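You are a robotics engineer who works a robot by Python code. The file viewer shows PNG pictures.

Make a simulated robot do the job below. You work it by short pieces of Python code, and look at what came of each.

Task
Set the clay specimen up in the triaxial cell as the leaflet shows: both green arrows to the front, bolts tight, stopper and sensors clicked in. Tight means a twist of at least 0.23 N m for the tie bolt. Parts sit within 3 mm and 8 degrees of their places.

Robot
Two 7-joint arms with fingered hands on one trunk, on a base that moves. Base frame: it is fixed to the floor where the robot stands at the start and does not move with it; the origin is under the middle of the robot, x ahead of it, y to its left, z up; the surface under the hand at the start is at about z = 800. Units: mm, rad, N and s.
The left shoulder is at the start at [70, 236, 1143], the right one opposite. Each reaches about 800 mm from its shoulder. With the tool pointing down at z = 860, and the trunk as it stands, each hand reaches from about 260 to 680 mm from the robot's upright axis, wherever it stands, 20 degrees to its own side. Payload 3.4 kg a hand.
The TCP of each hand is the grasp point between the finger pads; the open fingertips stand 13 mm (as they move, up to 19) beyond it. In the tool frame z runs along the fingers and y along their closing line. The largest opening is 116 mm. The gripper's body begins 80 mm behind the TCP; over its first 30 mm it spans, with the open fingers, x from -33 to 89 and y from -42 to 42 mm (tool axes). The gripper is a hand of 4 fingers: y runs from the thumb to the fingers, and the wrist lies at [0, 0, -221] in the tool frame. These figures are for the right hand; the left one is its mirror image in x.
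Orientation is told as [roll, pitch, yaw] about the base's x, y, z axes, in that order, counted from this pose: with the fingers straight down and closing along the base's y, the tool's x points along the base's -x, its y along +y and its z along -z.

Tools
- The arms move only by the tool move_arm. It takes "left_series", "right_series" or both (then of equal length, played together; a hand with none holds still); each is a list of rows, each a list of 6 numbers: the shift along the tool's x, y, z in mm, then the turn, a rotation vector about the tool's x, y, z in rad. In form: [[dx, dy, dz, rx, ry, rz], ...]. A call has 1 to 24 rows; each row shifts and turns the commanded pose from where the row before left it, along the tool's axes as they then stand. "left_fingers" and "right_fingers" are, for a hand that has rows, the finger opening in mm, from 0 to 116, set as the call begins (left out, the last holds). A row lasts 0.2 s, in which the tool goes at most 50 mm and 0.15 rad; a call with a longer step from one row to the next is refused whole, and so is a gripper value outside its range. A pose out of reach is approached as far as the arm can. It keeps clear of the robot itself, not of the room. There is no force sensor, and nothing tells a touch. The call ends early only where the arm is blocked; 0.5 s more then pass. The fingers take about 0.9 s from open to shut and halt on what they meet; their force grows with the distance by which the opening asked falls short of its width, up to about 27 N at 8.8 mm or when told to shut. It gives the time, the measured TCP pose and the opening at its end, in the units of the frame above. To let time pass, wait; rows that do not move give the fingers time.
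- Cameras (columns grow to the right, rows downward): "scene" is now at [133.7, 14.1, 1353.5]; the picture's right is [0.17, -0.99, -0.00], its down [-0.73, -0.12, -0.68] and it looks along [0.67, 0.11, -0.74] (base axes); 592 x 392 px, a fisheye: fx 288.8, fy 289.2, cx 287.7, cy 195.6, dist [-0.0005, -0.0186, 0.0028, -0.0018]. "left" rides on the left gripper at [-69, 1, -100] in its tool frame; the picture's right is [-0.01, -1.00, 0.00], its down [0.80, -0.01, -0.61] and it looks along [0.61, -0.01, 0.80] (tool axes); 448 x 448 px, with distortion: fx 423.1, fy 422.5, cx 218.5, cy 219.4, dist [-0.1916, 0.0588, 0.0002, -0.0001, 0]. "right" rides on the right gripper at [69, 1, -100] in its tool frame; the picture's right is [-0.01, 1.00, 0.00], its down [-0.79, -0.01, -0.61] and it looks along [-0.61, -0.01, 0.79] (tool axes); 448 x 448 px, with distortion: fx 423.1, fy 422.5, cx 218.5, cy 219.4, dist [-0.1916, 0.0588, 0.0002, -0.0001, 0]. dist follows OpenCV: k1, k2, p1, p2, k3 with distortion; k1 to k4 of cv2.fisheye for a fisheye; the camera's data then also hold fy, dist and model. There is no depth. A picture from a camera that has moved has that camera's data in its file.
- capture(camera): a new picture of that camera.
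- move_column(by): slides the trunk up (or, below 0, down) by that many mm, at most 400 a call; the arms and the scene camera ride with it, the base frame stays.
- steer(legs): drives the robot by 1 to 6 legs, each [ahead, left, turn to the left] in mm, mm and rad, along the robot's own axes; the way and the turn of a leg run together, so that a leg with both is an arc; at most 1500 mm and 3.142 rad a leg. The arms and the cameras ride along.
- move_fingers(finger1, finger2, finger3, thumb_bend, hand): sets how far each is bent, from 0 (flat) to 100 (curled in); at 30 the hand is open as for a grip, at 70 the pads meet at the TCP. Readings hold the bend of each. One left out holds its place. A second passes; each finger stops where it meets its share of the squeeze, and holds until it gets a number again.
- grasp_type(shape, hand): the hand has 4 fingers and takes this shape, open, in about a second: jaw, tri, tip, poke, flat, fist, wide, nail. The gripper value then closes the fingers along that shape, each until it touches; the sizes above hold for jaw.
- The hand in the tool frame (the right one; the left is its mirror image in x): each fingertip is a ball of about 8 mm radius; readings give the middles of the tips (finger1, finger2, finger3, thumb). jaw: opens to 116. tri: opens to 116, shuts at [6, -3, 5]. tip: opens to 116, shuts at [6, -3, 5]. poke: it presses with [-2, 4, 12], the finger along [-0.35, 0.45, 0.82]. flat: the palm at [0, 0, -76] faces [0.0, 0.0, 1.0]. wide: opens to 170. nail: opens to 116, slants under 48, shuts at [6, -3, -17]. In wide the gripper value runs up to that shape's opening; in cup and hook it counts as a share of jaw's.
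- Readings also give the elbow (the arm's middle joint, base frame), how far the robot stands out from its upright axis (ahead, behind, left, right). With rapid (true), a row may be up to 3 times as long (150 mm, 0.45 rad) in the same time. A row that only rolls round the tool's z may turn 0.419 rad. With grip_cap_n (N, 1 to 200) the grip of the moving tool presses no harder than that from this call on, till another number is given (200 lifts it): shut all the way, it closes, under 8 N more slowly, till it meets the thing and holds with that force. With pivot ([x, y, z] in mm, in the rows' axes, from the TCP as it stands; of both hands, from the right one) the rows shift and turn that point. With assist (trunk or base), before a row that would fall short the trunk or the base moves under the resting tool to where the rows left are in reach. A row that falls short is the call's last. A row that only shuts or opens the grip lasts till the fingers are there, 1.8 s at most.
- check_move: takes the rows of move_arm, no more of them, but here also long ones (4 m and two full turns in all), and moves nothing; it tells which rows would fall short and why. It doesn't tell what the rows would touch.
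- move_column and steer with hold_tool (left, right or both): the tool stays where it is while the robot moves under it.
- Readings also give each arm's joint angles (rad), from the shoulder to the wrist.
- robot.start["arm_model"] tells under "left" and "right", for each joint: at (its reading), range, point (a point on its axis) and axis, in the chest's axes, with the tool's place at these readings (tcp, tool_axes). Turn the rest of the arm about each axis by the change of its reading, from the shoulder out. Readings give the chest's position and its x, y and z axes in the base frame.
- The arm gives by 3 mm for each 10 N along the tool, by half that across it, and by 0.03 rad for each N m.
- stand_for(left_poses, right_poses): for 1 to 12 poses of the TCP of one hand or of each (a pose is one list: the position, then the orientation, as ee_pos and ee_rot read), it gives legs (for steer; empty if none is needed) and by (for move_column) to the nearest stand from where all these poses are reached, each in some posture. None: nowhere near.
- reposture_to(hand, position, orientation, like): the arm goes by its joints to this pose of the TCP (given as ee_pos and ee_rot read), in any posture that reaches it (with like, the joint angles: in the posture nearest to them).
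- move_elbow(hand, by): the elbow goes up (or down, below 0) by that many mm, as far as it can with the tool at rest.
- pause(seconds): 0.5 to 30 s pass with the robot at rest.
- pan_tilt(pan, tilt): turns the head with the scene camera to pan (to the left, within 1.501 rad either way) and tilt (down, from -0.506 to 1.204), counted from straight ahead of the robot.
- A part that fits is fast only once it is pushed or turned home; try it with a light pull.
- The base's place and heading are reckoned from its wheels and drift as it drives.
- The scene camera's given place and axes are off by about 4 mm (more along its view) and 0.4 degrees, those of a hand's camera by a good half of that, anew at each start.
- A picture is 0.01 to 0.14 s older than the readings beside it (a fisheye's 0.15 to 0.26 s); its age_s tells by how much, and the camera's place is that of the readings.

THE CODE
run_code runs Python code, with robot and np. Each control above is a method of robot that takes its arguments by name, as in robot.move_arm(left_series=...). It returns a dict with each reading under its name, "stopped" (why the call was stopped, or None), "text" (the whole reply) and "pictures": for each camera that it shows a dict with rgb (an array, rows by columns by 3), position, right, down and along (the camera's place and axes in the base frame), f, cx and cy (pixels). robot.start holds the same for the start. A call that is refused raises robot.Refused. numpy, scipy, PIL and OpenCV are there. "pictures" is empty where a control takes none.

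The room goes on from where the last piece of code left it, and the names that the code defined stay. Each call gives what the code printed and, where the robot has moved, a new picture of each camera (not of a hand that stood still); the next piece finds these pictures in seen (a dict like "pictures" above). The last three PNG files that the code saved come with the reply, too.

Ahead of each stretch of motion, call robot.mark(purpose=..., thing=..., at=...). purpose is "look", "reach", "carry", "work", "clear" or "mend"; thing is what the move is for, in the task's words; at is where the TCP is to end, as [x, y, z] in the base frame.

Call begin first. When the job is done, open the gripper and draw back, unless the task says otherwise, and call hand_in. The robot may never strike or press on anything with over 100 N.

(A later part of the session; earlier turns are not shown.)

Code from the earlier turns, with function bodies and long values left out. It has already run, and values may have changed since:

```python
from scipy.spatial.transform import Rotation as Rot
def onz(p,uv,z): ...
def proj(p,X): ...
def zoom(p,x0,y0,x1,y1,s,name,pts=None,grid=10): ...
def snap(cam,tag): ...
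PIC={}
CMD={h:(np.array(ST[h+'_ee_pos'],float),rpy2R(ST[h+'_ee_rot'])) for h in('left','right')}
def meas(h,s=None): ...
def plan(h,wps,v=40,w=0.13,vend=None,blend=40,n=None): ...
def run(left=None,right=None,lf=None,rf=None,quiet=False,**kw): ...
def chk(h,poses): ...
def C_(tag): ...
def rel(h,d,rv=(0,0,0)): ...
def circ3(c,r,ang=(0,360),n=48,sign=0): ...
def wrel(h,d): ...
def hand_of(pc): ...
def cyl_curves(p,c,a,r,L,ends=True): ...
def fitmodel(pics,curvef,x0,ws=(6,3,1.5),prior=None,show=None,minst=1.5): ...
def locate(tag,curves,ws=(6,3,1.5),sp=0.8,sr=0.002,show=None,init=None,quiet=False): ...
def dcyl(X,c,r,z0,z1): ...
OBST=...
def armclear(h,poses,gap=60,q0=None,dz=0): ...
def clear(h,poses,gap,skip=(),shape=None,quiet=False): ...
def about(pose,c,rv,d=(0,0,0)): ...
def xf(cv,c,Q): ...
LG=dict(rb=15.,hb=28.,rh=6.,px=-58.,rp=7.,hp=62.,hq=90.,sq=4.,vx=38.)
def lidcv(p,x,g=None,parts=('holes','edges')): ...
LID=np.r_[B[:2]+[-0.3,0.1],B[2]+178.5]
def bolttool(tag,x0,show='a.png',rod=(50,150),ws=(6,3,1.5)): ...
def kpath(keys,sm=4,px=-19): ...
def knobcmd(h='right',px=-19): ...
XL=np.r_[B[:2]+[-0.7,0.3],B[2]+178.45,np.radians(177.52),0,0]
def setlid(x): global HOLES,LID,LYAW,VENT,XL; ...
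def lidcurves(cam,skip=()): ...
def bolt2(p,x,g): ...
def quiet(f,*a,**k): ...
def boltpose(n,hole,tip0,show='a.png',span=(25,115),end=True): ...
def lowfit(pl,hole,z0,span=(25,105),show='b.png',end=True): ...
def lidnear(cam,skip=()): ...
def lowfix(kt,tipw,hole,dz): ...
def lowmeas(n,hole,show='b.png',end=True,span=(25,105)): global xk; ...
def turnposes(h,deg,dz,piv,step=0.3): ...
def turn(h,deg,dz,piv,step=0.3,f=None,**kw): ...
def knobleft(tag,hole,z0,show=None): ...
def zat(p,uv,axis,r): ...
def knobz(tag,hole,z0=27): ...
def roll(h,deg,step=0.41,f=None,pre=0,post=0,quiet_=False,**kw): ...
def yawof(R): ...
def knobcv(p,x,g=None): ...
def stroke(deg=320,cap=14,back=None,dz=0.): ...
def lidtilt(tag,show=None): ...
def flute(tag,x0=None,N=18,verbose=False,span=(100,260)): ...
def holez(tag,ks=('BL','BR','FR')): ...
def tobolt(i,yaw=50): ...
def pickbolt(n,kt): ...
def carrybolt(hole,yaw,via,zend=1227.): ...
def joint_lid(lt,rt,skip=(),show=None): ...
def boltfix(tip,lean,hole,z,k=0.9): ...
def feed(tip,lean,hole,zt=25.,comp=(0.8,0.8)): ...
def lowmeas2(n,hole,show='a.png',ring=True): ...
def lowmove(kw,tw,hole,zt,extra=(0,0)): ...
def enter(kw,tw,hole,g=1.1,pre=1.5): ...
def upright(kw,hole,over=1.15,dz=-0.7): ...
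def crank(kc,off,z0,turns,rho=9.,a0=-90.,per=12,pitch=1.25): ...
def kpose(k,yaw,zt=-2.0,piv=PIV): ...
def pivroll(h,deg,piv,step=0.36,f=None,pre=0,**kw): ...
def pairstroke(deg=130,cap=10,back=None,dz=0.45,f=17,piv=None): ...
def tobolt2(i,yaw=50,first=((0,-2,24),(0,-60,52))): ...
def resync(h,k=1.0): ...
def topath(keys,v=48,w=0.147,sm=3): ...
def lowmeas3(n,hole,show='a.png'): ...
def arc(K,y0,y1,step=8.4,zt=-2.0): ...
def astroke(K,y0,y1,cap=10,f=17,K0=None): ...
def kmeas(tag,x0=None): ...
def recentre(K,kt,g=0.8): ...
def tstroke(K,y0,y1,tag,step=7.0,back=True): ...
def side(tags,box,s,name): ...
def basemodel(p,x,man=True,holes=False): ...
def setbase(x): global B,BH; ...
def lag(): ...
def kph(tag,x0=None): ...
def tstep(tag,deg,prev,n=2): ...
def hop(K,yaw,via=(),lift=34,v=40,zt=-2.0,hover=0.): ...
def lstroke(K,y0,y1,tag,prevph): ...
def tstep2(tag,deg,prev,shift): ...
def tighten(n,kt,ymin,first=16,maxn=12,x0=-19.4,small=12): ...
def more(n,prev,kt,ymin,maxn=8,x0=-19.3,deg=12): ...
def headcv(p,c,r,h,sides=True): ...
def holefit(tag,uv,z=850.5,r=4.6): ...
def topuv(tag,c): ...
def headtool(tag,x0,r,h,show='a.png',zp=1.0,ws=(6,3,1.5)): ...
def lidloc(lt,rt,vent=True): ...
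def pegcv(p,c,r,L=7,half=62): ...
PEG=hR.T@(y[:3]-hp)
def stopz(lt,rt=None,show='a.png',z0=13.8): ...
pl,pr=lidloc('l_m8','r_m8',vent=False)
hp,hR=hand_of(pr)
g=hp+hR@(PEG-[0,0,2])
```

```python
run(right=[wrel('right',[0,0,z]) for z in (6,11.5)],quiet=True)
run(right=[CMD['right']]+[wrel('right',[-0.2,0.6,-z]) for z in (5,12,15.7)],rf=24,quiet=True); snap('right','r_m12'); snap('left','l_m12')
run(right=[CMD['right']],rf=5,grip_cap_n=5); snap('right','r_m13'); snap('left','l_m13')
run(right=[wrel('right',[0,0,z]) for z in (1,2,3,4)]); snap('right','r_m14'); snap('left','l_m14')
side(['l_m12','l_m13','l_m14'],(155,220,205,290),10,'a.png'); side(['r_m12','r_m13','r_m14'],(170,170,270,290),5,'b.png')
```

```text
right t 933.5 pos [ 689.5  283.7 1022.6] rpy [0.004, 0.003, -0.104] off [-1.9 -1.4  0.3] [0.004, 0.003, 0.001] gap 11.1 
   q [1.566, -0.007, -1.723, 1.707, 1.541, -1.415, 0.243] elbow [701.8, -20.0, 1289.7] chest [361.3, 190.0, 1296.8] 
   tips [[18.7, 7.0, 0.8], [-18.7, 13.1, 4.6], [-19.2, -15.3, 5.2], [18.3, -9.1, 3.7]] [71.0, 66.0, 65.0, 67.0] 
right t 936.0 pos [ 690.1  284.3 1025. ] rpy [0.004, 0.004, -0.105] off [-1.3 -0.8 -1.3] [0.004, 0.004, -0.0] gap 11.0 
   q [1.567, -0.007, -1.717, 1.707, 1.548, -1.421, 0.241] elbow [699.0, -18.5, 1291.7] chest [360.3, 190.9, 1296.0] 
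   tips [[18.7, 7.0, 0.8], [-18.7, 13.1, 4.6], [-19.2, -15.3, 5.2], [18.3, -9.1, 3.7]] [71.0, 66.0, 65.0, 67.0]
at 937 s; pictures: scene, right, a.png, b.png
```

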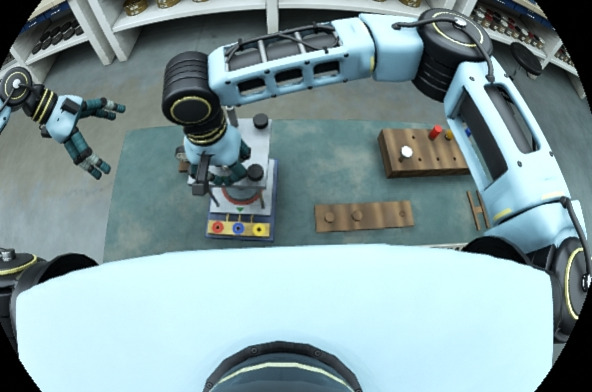

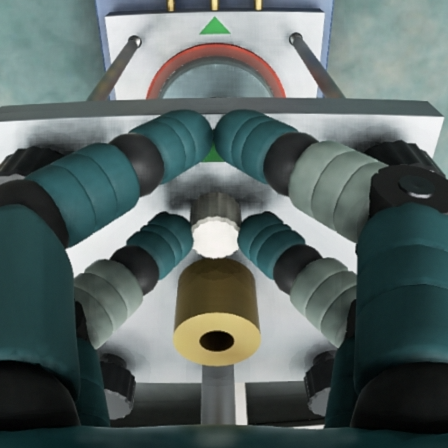

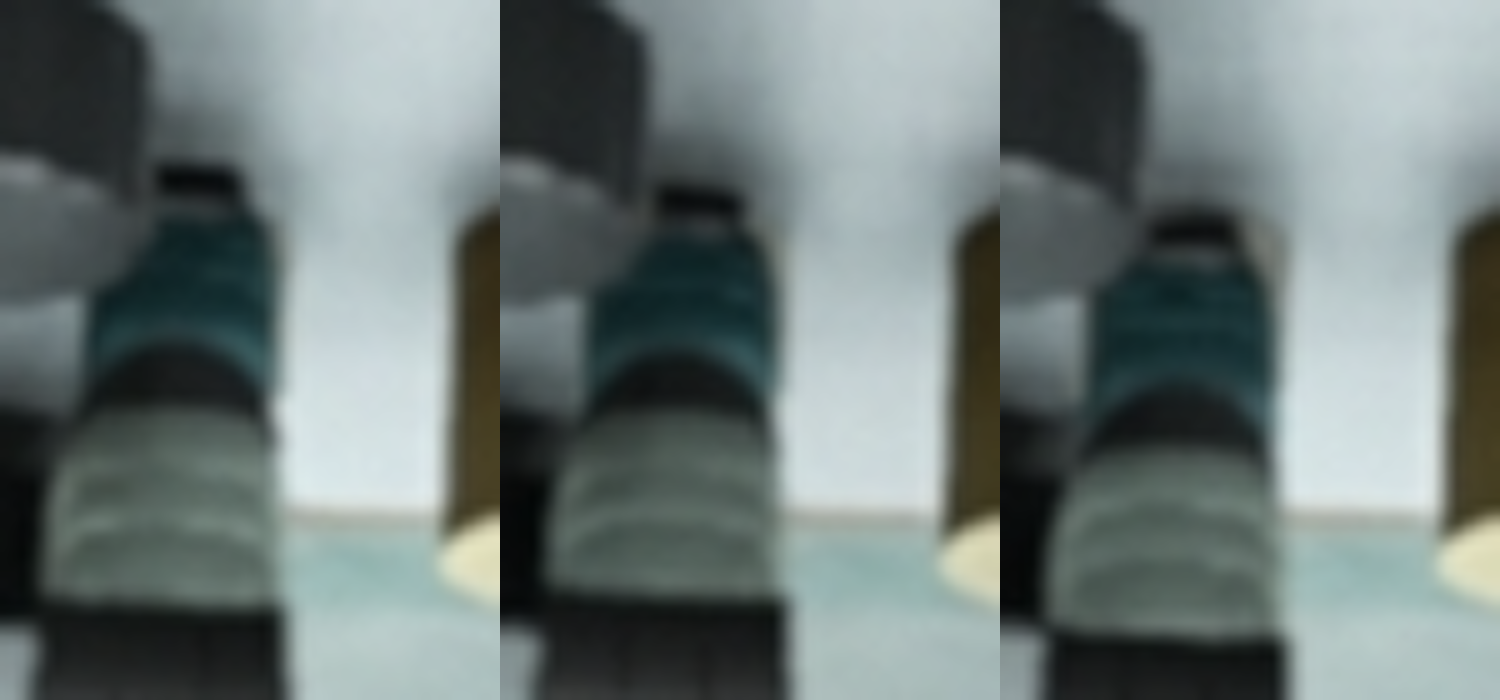

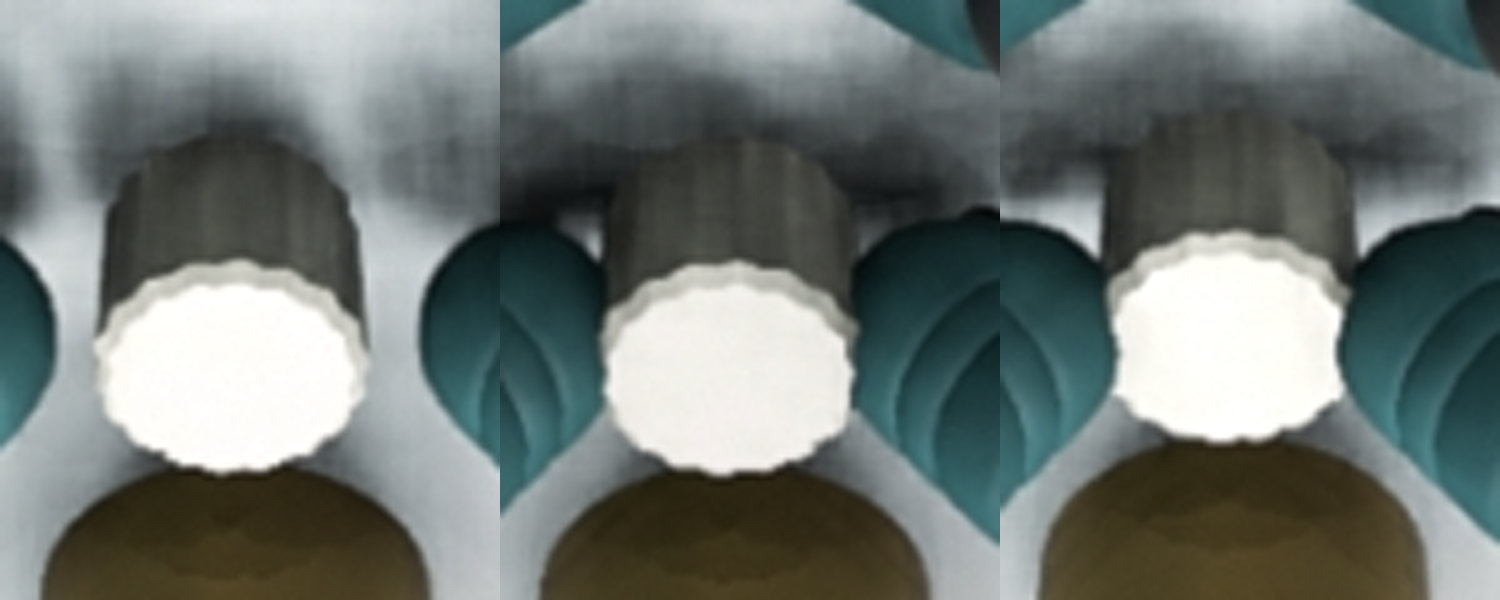

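```python
OBST['stopper']=(VENT[:2],9,LID[2],LID[2]+14.5)
PI0=np.array([787.0,-134.5,893.5]); p0=CMD['right'][0]; y0=yawof(CMD['right'][1]); e=kpose(PI0,-6,zt=30)[0]
ps=[CMD['right']]+topath([(p0,y0),(p0+[-2,0,34],y0),(p0+[0,-90,36],y0),(e+[-35,120,95],-6),(e+[-3,10,35],-6),(e,-6)],v=46)
print(len(ps),[np.round(a[0]).tolist() for a in ps]); c=clear('right',ps,42,skip=('stopper',)); armclear('right',ps,42); chk('right',ps)
if min(v[0] for v in c.values())>2:
    robot.mark(purpose='reach',thing='piston',at=[float(v) for v in kpose(PI0,-6,zt=0)[0]])
    run(right=ps,rf=42); snap('right','r_p0'); snap('left','l_p0')
    x=fitmodel([C_('r_p0'),C_('r_d0'),C_('r_e2')],lambda p,y:headcv(p,y[:3],y[3],y[4]),np.r_[PI0,14.7,10.5],ws=(8,5,3,1.5),prior=[5,5,3,1,3],show='a.png')
    zoom(PIC['l_p0'],110,180,340,380,5,'b.png',grid=0)
```

```text
13 [[691.0, 285.0, 1026.0], [690.0, 283.0, 1052.0], [690.0, 240.0, 1061.0], [692.0, 194.0, 1061.0], [701.0, 149.0, 1053.0], [710.0, 105.0, 1043.0], [718.0, 60.0, 1034.0], [727.0, 16.0, 1024.0], [737.0, -27.0, 1010.0], [749.0, -67.0, 989.0], [760.0, -106.0, 967.0], [767.0, -128.0, 939.0], [768.0, -132.0, 924.0]]
clearance {'bush': (22, 2), 'tube': (20, 0), 'kFL': (3, 0), 'kFR': (4, 0), 'piston': (18, 12), 'lid': (8, 0)}
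right leaflet clearance (116, 'hand', 5) max ik err 0.0 end q [1.46, 1.21, -1.93, 1.89, 1.38, -1.15, -0.74] elbow [ 543. -293. 1274.]
check: every row is in reach
right fingertips at the last pose, as now bent (base frame): [[750.0, -123.0, 921.0], [788.0, -120.0, 918.0], [785.0, -149.0, 918.0], [749.0, -139.0, 920.0]]
right t 944.4 pos [ 768.6 -131.3  922.8] rpy [0.005, -0.001, -0.104] off [ 0.7  0.9 -0.7] [0.005, -0.002, 0.001] gap 42.0 
   q [1.426, 1.22, -1.895, 1.909, 1.36, -1.152, -0.733] elbow [543.2, -296.1, 1271.8] chest [361.7, 188.3, 1299.4] 
   tips [[19.2, 29.0, 4.5], [-19.2, 29.4, 3.8], [-19.0, -29.8, 4.7], [17.7, -29.0, 3.7]] [56.0, 56.0, 55.0, 56.0] 
fit [786.495, -135.595, 899.263, 14.157, 12.366] med 0.40 [93, 39, 58]
at 944 s; pictures: scene, right, a.png, b.png
```

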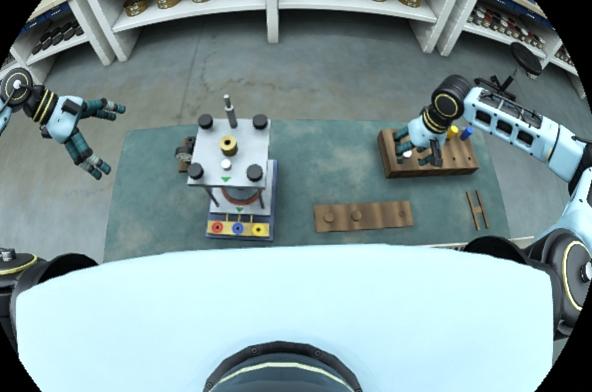

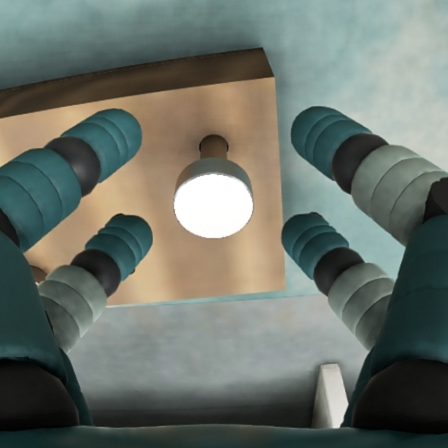

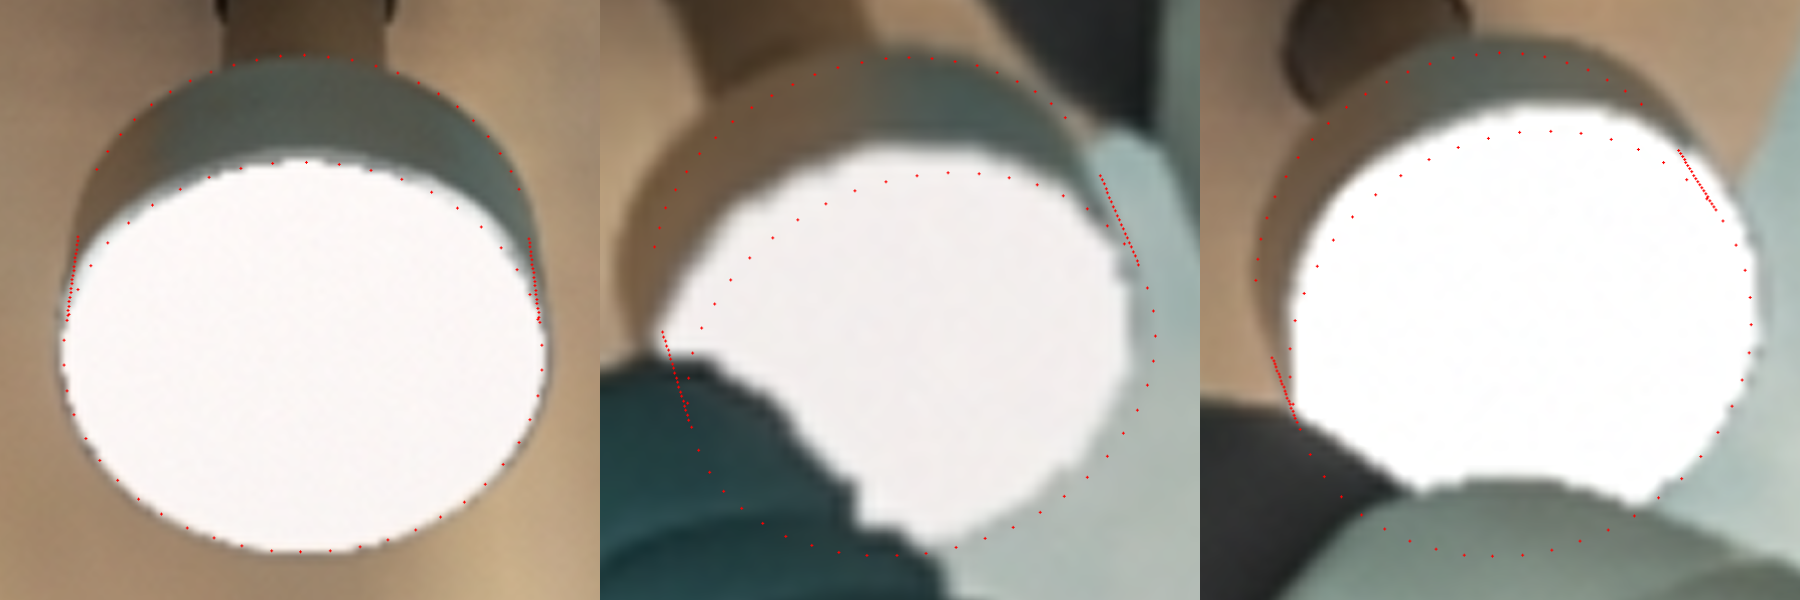

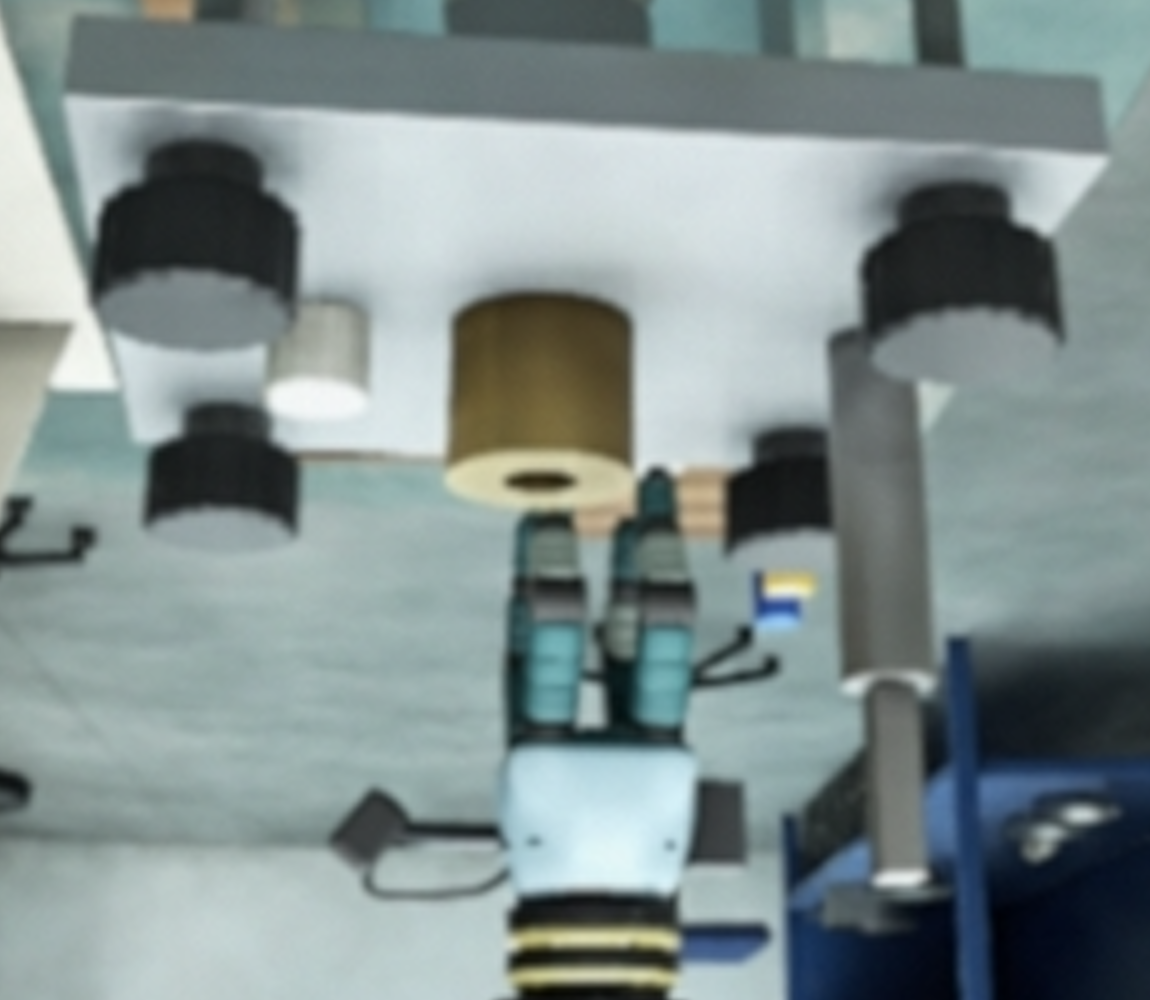

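```python
p=C_('r_p0'); c=np.array(onz(p,np.array([[213.5,148.]]),850.5)).reshape(-1); print(c)
v=p['position']-c; az=np.degrees(np.arctan2(v[1],v[0]))
y=fitmodel([p],lambda p,y:[circ3(np.r_[y[:2],850.5],y[2],(az-100,az+100),n=32,sign=1)],np.r_[c[:2],6.5],ws=(3,2,1.5),show='b.png')
x=fitmodel([p],lambda p,t:headcv(p,np.r_[y[0],t[0],t[1]],t[2],t[3]),[y[1],897,14.5,11],ws=(8,5,3,1.5),show='a.png')
PI0=np.r_[y[0],x[0],x[1]]; PR,PHH=x[2],x[3]
```

```text
[ 787.8 -135.6  850.5]
fit [787.417, -135.653, 6.792] med 0.04 [32]
fit [-135.704, 897.987, 14.312, 12.435] med 0.17 [91]
at 944 s; pictures: b.png, a.png
```

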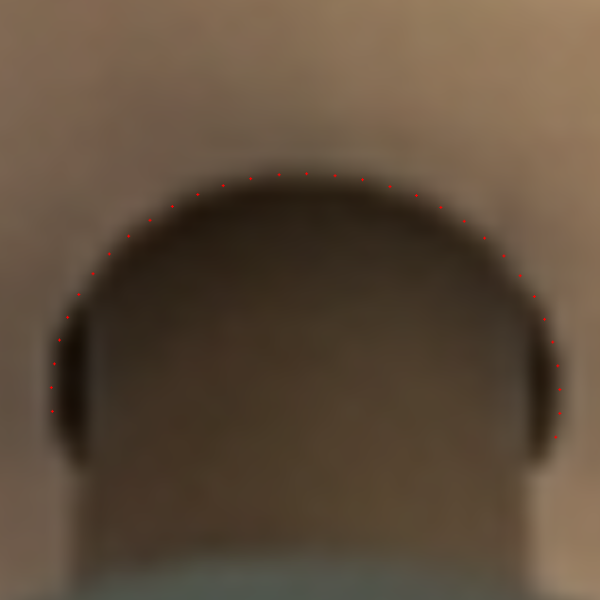

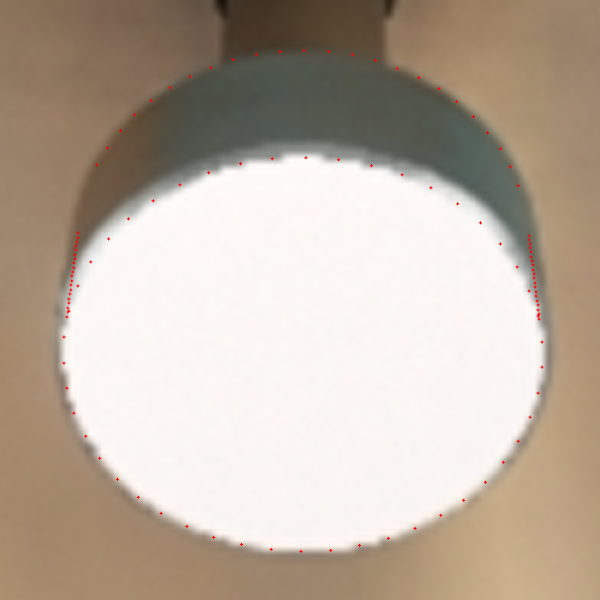

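```python
p,R=meas('right'); off=CMD['right'][0]-p; PI0[2]=897.3
t=kpose(PI0+off,-6,zt=-0.5,piv=[-19.3,-0.3]); p0=CMD['right'][0]; d=t[0]-p0
run(right=[(p0+d*[1,1,s],t[1]) for s in (0.3,0.7,1)],rf=38); snap('right','r_p1'); kt=headtool('r_p1',[-19.3,-0.3,-0.5],14.35,12.3,zp=1.5)
p1=C_('r_p1'); x=fitmodel([C_('r_p0'),p1],lambda p,y:headcv(p,y[:3],y[3],y[4]),np.r_[PI0,14.4,12],ws=(5,3,1.5),prior=[5,5,3,1,3])
```

```text
right t 945.5 pos [ 768.  -134.1  895.7] rpy [0.005, 0.001, -0.104] off [ 0.4  0.2 -1.8] [0.005, 0.0, 0.001] gap 39.1 
   q [1.37, 1.183, -1.909, 1.848, 1.337, -1.089, -0.74] elbow [548.9, -292.6, 1263.4] chest [361.9, 188.3, 1299.4] 
   tips [[19.9, 26.8, 5.0], [-19.2, 27.1, 5.0], [-19.2, -26.9, 3.9], [18.3, -27.3, 4.4]] [57.0, 57.0, 57.0, 56.0] 
fit [20.049, 1.013, 1.801] med 0.16 [81]
top in tool [-20.05, 1.01, -1.8]
fit [786.488, -136.188, 899.132, 13.782, 12.436] med 0.49 [71, 60]
at 946 s; pictures: scene, right, a.png
```

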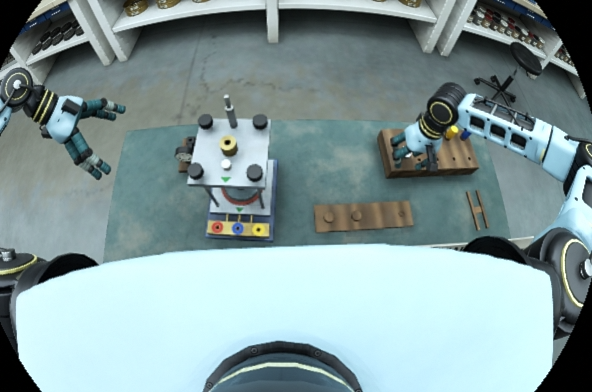

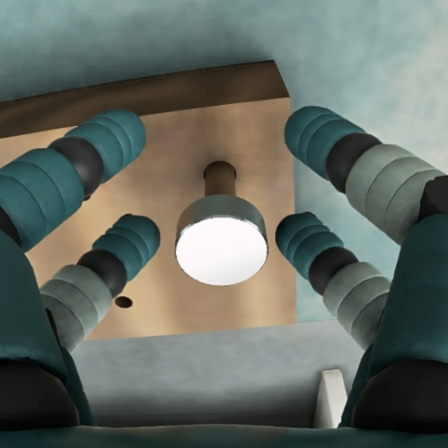

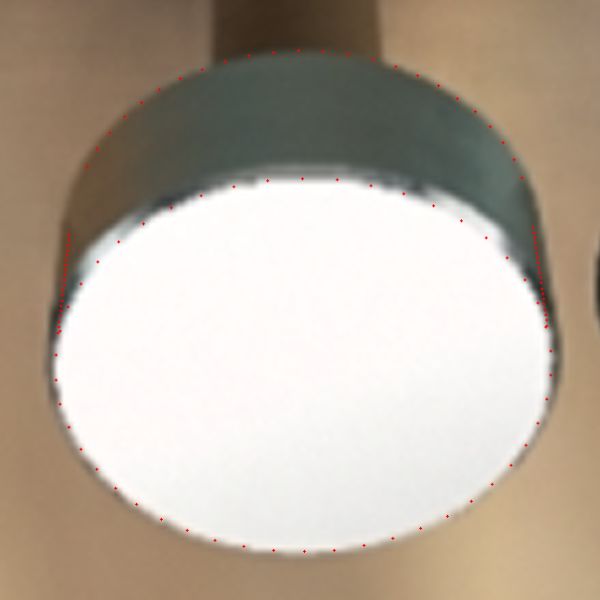

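```python
run(right=[rel('right',[-0.5,1.2,-1.0])]*2,quiet=True); run(right=[CMD['right']],rf=17,grip_cap_n=12)
snap('right','r_p2'); kt=headtool('r_p2',[-19.4,-0.3,-0.8],14.35,12.3,zp=1.5,show='b.png')
OBST.pop('piston'); p0=CMD['right'][0]; lift=[wrel('right',[0,0,z]) for z in (5,16,36,62)]; keep=CMD['right']; CMD['right']=lift[-1]
e=kpose(np.r_[LID[:2],1034+95+10],-6,zt=0)[0]
ps=topath([(p0+[0,0,62],-6),(p0+[-5,15,120],-6),(e+[5,-150,8],-6),(e+[0,-25,14],-6),(e,-6)],v=46); CMD['right']=keep; ps=lift+ps
print(len(ps)); c=clear('right',ps,22); armclear('right',ps,22); chk('right',ps)
rod=np.array([[a[0]+a[1]@[-19,0,z] for z in (15,50,95)] for a in ps[4:]]).reshape(-1,3); cl={k:round(float(dcyl(rod,*OBST[k]).min())-6) for k in OBST}; print(cl)
if abs(kt[0]+19.4)<1.8 and min(cl.values())>2:
    robot.mark(purpose='carry',thing='piston',at=[float(e[0]),float(e[1]),1066.])
    run(right=ps); snap('right','r_p3'); snap('left','l_p3'); kt=headtool('r_p3',kt,14.35,12.3,zp=1.5,show=None)
    zoom(PIC['l_p3'],160,230,300,448,5,'a.png',grid=0)
```

```text
right t 948.2 pos [ 769.  -133.6  898.3] rpy [0.005, -0.001, -0.104] off [ 0.8 -0.5 -0.2] [0.005, -0.002, 0.001] gap 20.3 
   q [1.372, 1.183, -1.906, 1.854, 1.335, -1.093, -0.735] elbow [548.9, -292.6, 1263.4] chest [361.8, 188.3, 1299.4] 
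   tips [[18.2, 4.8, -0.6], [-19.4, 19.5, 5.3], [-19.3, -21.0, 3.7], [19.4, -10.6, 1.8]] [73.0, 62.0, 61.0, 65.0] 
fit [20.073, -0.708, 0.526] med 0.17 [89]
top in tool [-20.07, -0.71, -0.53]
16
clearance {'rack': (38, 0)}
right leaflet clearance (123, 'forearm', 0) max ik err 0.0 end q [1.77, -0.0, -1.57, 1.56, 1.78, -1.57, 0.09] elbow [ 694.  -22. 1355.]
check: every row is in reach
right fingertips at the last pose, as now bent (base frame): [[708.0, 288.0, 1139.0], [747.0, 299.0, 1134.0], [743.0, 258.0, 1135.0], [706.0, 272.0, 1137.0]]
{'dial': 195, 'socket': 260, 'post': 45, 'bush': 4, 'tube': 45, 'table': 84, 'rack': 32, 'kFL': 60, 'kBR': 39, 'kFR': 49, 'kBL': 60, 'rack2': 70, 's_red': 130, 's_yellow': 184, 's_blue': 241, 'stopper': 32}
right t 953.0 pos [ 725.1  279.5 1138.4] rpy [0.004, 0.001, -0.105] off [-2.3 -1.5 -0.6] [0.004, 0.001, -0.0] gap 17.6 
   q [1.806, 0.019, -1.592, 1.597, 1.805, -1.541, 0.098] elbow [693.0, -26.1, 1359.8] chest [361.0, 189.8, 1297.7] 
   tips [[19.8, 16.5, 4.7], [-19.4, 19.5, 5.3], [-19.0, -19.7, 4.7], [18.2, -16.0, 4.6]] [64.0, 62.0, 62.0, 64.0] 
fit [21.282, -0.317, -1.938] med 0.30 [83]
top in tool [-21.28, -0.32, 1.94]
at 953 s; pictures: scene, right, b.png, a.png
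```

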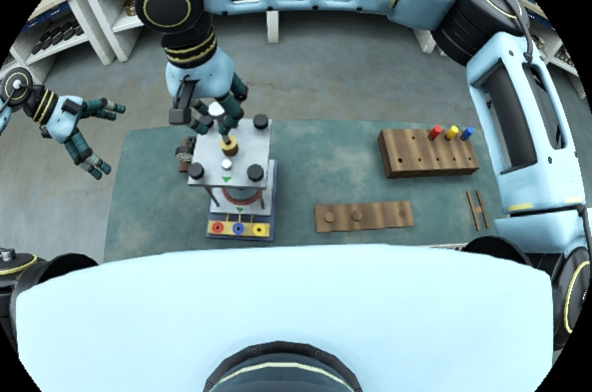

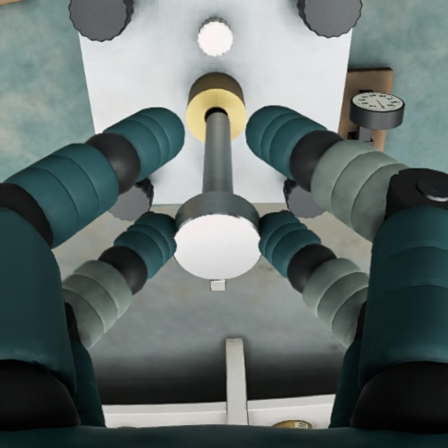

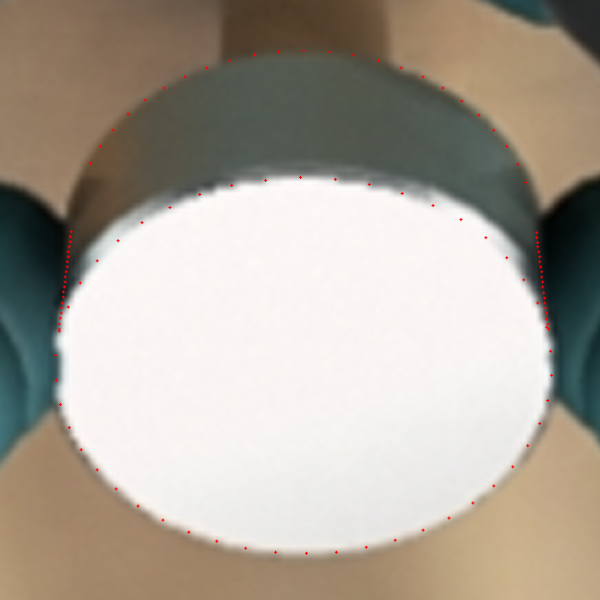

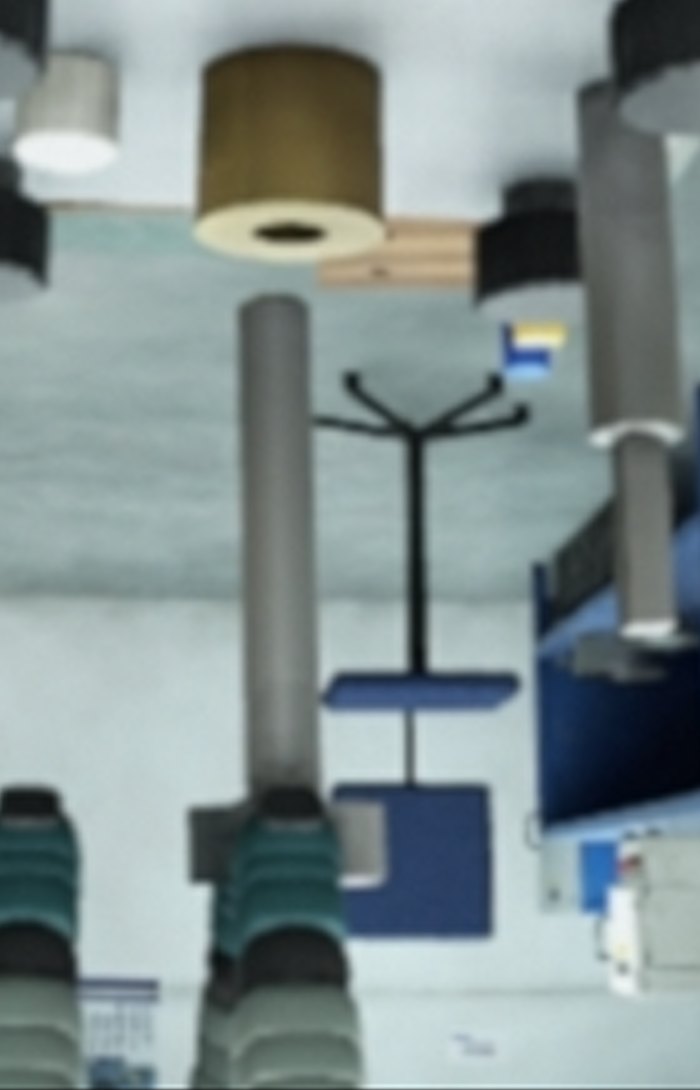

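```python
BUSH=LID+[0,0,LG['hb']]
def bushloc(lt,rt,bore=True):
    cl=C_(lt)['position']; cr=C_(rt)['position']
    pl=quiet(locate,lt,lidcv({'position':cl},XL,None,('bush','edges')),ws=(3,2,1.5))
    cv=lidcv({'position':cr},XL,None,('bush','edges')); v=cr-BUSH; az=np.degrees(np.arctan2(v[1],v[0]))
    cv=cv[:4]+[circ3(BUSH,LG['rb'],(az-140,az+140),n=60),cv[-1],circ3(VENT+[0,0,14],8.3,n=24)]+([circ3(BUSH,LG['rh'],(az-70,az+70),n=20,sign=1)] if bore else [])
    pr=quiet(locate,rt,cv[:6]+cv[7:],ws=(6,3,1.5),sp=1.5)
    return pl,pr
def rodcv(p,y,r=5.75,L=70):
    a=np.r_[y[3],y[4],1.]; Q=Rot.from_rotvec([-a[1],a[0],0]).as_matrix(); cl=Q.T@(p['position']-y[:3]); az=np.degrees(np.arctan2(cl[1],cl[0])); pp={'position':cl}
    Lr=L if p['cam']=='left' else 55
    cv=cyl_curves(pp,np.array([0,0,3+Lr/2]),[0,0,1],r,Lr,ends=False)
    if p['cam']=='left': cv+=[circ3(np.zeros(3),r,(az-55,az+55),n=16)]
    return xf(cv,y[:3],Q)
pl,pr=bushloc('l_p3','r_p3')
y=fitmodel([pl,pr],lambda p,y:rodcv(p,y[:5],y[5]),np.r_[BUSH+[-2,0,12],0,0,5.8],ws=(6,3,1.5),prior=[5,5,5,.03,.03,.5],show='a.png'); print('tip - bush',y[:3]-BUSH,y[3:])
hp,hR=hand_of(pr); print('head top - bush',hp+hR@kt-BUSH,'tip in tool',hR.T@(y[:3]-hp))
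zoom(pr,175,60,260,150,10,'b.png',grid=0,pts=np.vstack([proj(pr,circ3(BUSH,r,n=40)[0]) for r in (LG['rb'],LG['rh'])]+[proj(pr,circ3(y[:3],y[5],n=30)[0])]))
```

```text
fit [743.493, 279.903, 1046.144, 0.029, -0.013, 5.853] med 0.07 [56, 40]
tip - bush [-3.   1.2 12.4] [ 0.  -0.   5.9]
head top - bush [  0.3  -0.1 104.4] tip in tool [-18.1   0.3  93.9]
at 953 s; pictures: a.png, b.png
```

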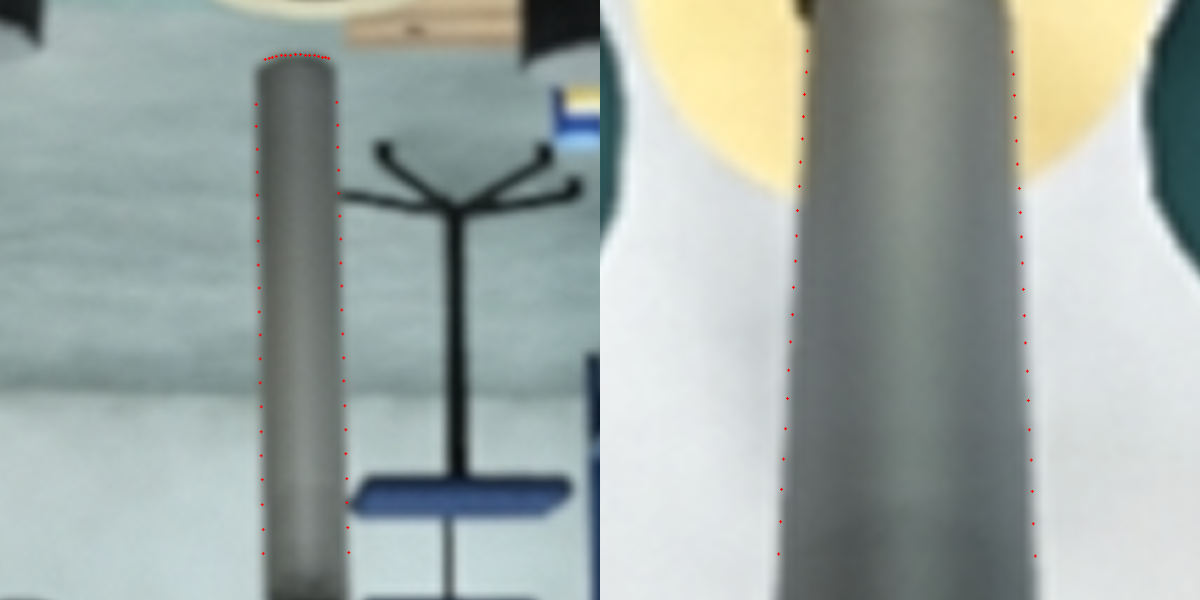

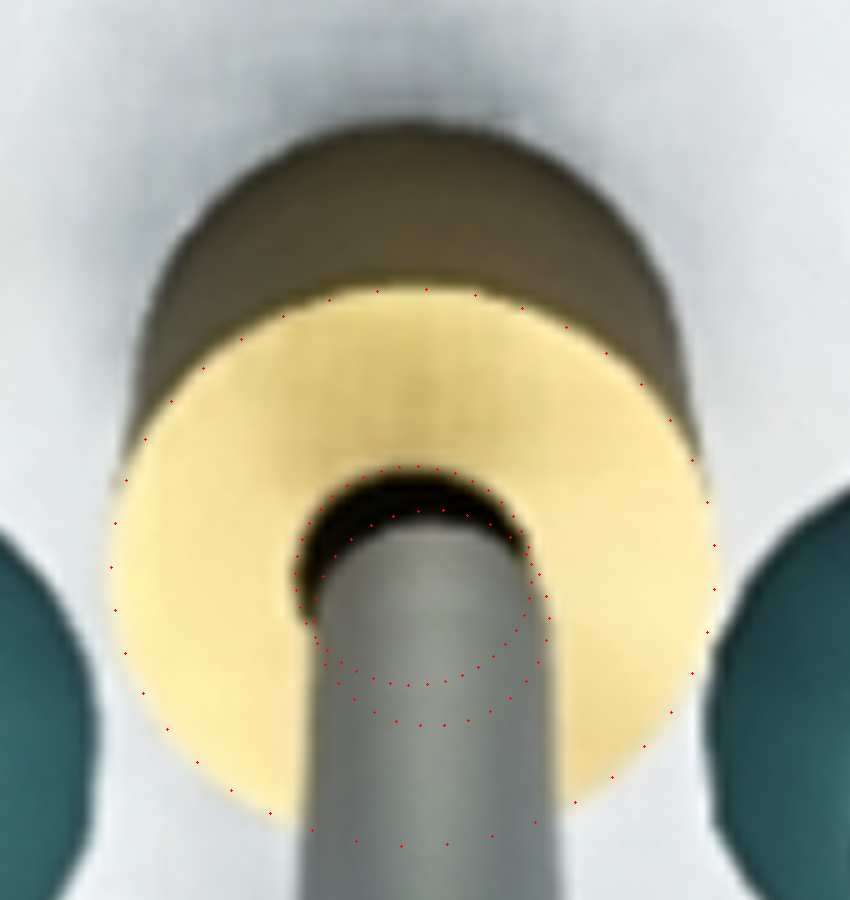

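```python
def rodfix(y,z,g=1.0):
    c=CMD['right'][0]+(y[:3]-hp); dl=-g*y[3:5]
    return about(CMD['right'],c,[-dl[1],dl[0],0],BUSH+[0,0,z]-y[:3])
run(right=plan('right',[rodfix(y,2.5)],n=3))
snap('right','r_p4'); snap('left','l_p4'); pl,pr=bushloc('l_p4','r_p4',bore=False); hp,hR=hand_of(pr)
def rodcv2(p,y,r=5.82):
    cv=rodcv(p,y,r); return cv[:2]
y=np.r_[BUSH+[0,0,2.5],0,0]; y=fitmodel([pl,pr],rodcv2,y,ws=(4,2.5,1.5),prior=[5,5,.01,.03,.03],show='a.png'); y[2]=(hp+hR@[-18.1,0.3,93.9])[2]; print('tip - bush',(y[:3]-BUSH).round(2).tolist(),y[3:].round(4).tolist())
zoom(pr,175,60,260,150,10,'b.png',grid=0,pts=np.vstack([proj(pr,circ3(BUSH,r,n=40)[0]) for r in (LG['rb'],LG['rh'])]+[proj(pr,circ3(y[:3],5.82,n=30)[0])]))
zoom(pl,190,255,245,310,14,'c.png',grid=0,pts=np.vstack([proj(pl,circ3(BUSH,r,n=40)[0]) for r in (LG['rb'],LG['rh'])]+[proj(pl,circ3(y[:3],5.82,n=30)[0])]))
```

```text
right t 954.3 pos [ 727.6  280.1 1128.5] rpy [-0.009, -0.031, -0.103] off [-0.1 -0.9 -0. ] [0.001, -0.001, 0.002] gap 17.6 
   q [1.803, 0.009, -1.616, 1.611, 1.77, -1.527, 0.119] elbow [691.8, -25.7, 1360.2] chest [360.9, 189.9, 1297.7] 
   tips [[19.8, 16.5, 4.7], [-18.8, 18.3, 4.9], [-19.0, -19.7, 4.7], [18.2, -16.0, 4.6]] [64.0, 62.0, 62.0, 64.0] 
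fit [746.748, 278.989, 1036.245, 0.004, 0.001] med 0.09 [40, 40]
tip - bush [0.28, 0.29, 2.38] [0.0044, 0.001]
at 954 s; pictures: scene, right, a.png, b.png, c.png
```

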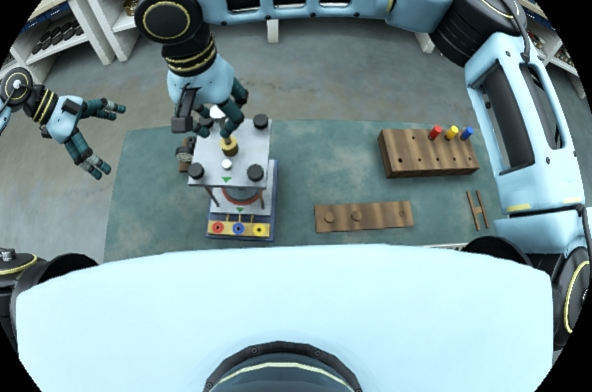

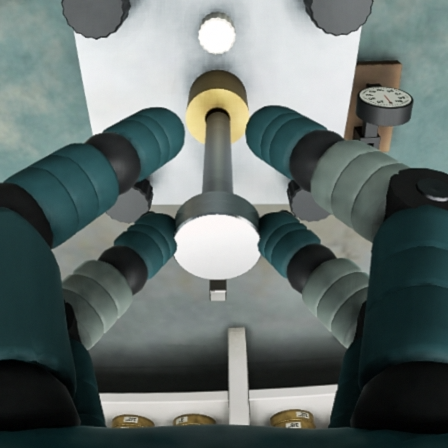

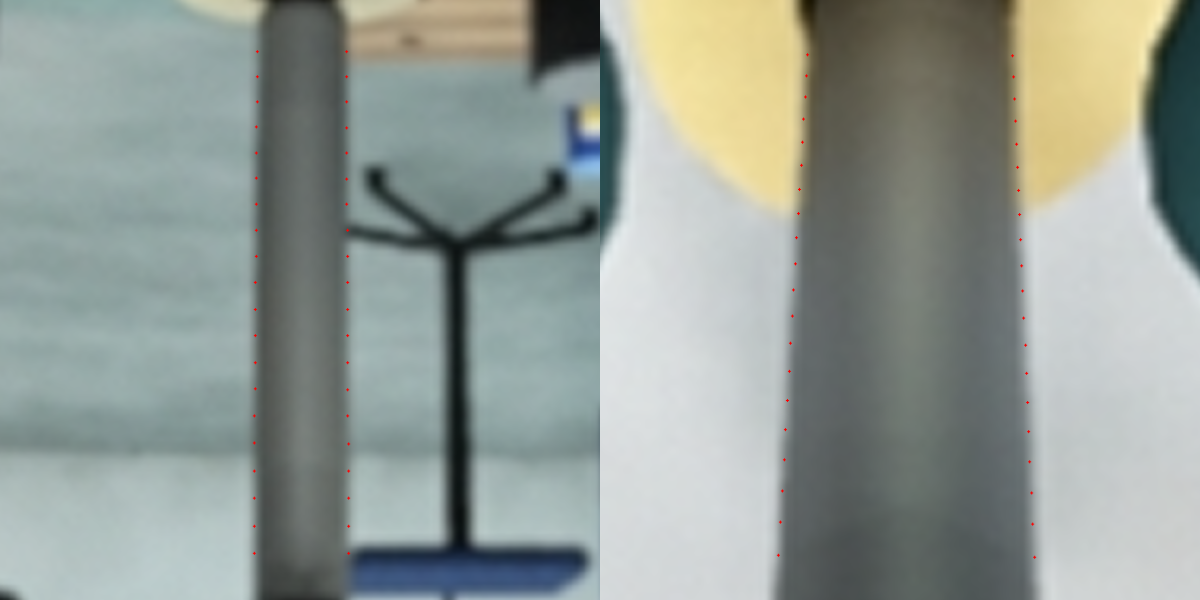

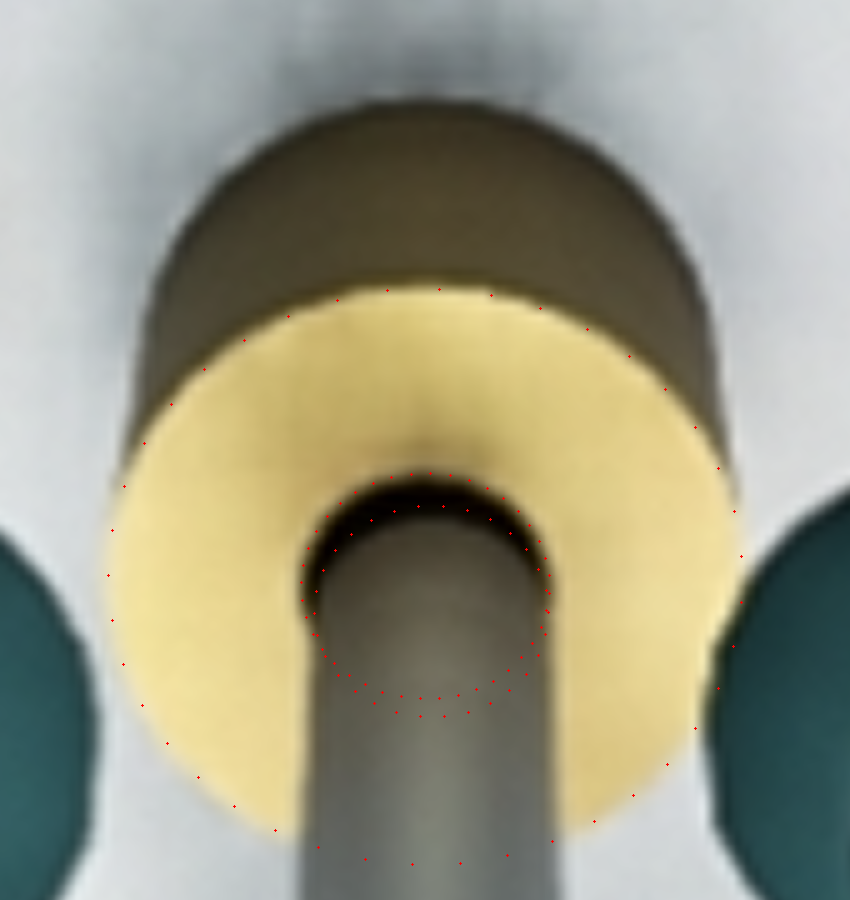

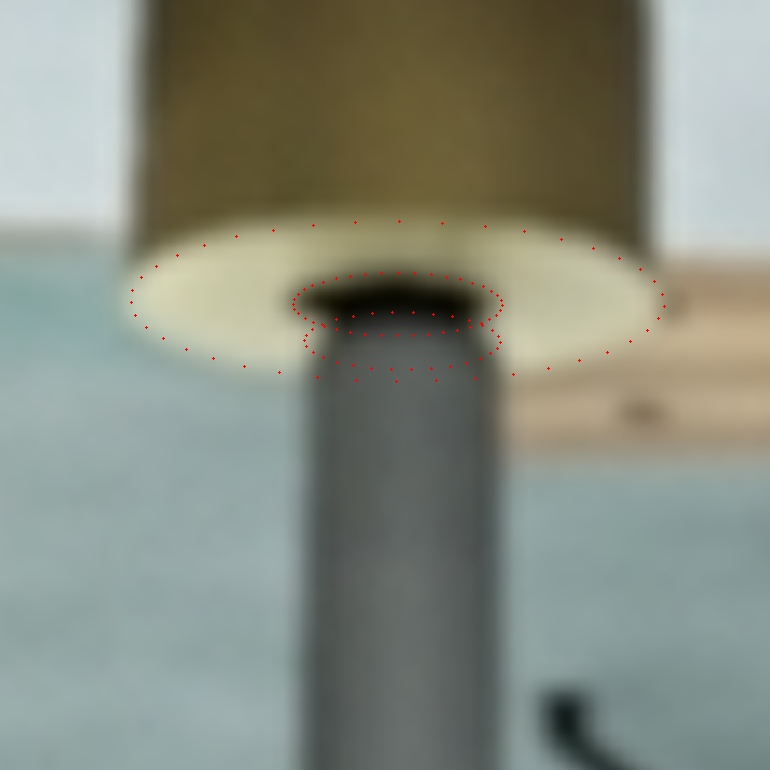

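```python
z0=meas('right')[0][2]; run(right=[wrel('right',[-0.2,-0.2,-z]) for z in (1.5,4,7,11)]); snap('right','r_p5'); k5=headtool('r_p5',kt,14.35,12.3,zp=1.5,show=None); dz=z0-meas('right')[0][2]; print('went',dz)
if dz>9.3 and k5[2]>kt[2]-2:
    run(right=plan('right',[wrel('right',[0,0,-46])],v=12)); snap('right','r_p6'); snap('left','l_p6'); k6=headtool('r_p6',kt,14.35,12.3,zp=1.5,show=None); print('went',z0-meas('right')[0][2])
    zoom(PIC['l_p6'],160,120,280,360,4.5,'a.png',grid=0); snap('scene','s_p6'); zoom(PIC['s_p6'],190,130,280,230,9,'b.png',grid=0)
```

```text
right t 955.6 pos [ 726.   280.2 1117.3] rpy [-0.009, -0.029, -0.103] off [-1.5 -0.6 -0.2] [0.001, 0.001, 0.002] gap 17.5 
   q [1.785, 0.007, -1.632, 1.616, 1.752, -1.511, 0.124] elbow [694.5, -23.5, 1353.9] chest [361.0, 190.0, 1297.7] 
   tips [[19.8, 16.5, 4.7], [-18.8, 18.3, 4.9], [-19.0, -19.7, 4.7], [18.2, -16.0, 4.6]] [64.0, 62.0, 62.0, 64.0] 
fit [21.261, -0.388, -1.935] med 0.27 [80]
top in tool [-21.26, -0.39, 1.93]
went 11.200000000000045
right t 957.5 pos [ 726.7  281.  1072.4] rpy [-0.009, -0.031, -0.103] off [-0.8  0.2  0.9] [0.001, -0.001, 0.002] gap 17.5 
   q [1.735, -0.005, -1.717, 1.627, 1.698, -1.426, 0.138] elbow [698.5, -19.6, 1335.3] chest [361.3, 190.1, 1296.7] 
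   tips [[19.8, 16.5, 4.7], [-18.8, 18.3, 4.9], [-19.0, -19.7, 4.7], [18.2, -16.0, 4.6]] [64.0, 62.0, 62.0, 64.0] 
fit [21.291, -0.398, -2.0] med 0.19 [87]
top in tool [-21.29, -0.4, 2.0]
went 56.09999999999991
at 958 s; pictures: scene, right, a.png, b.png
```

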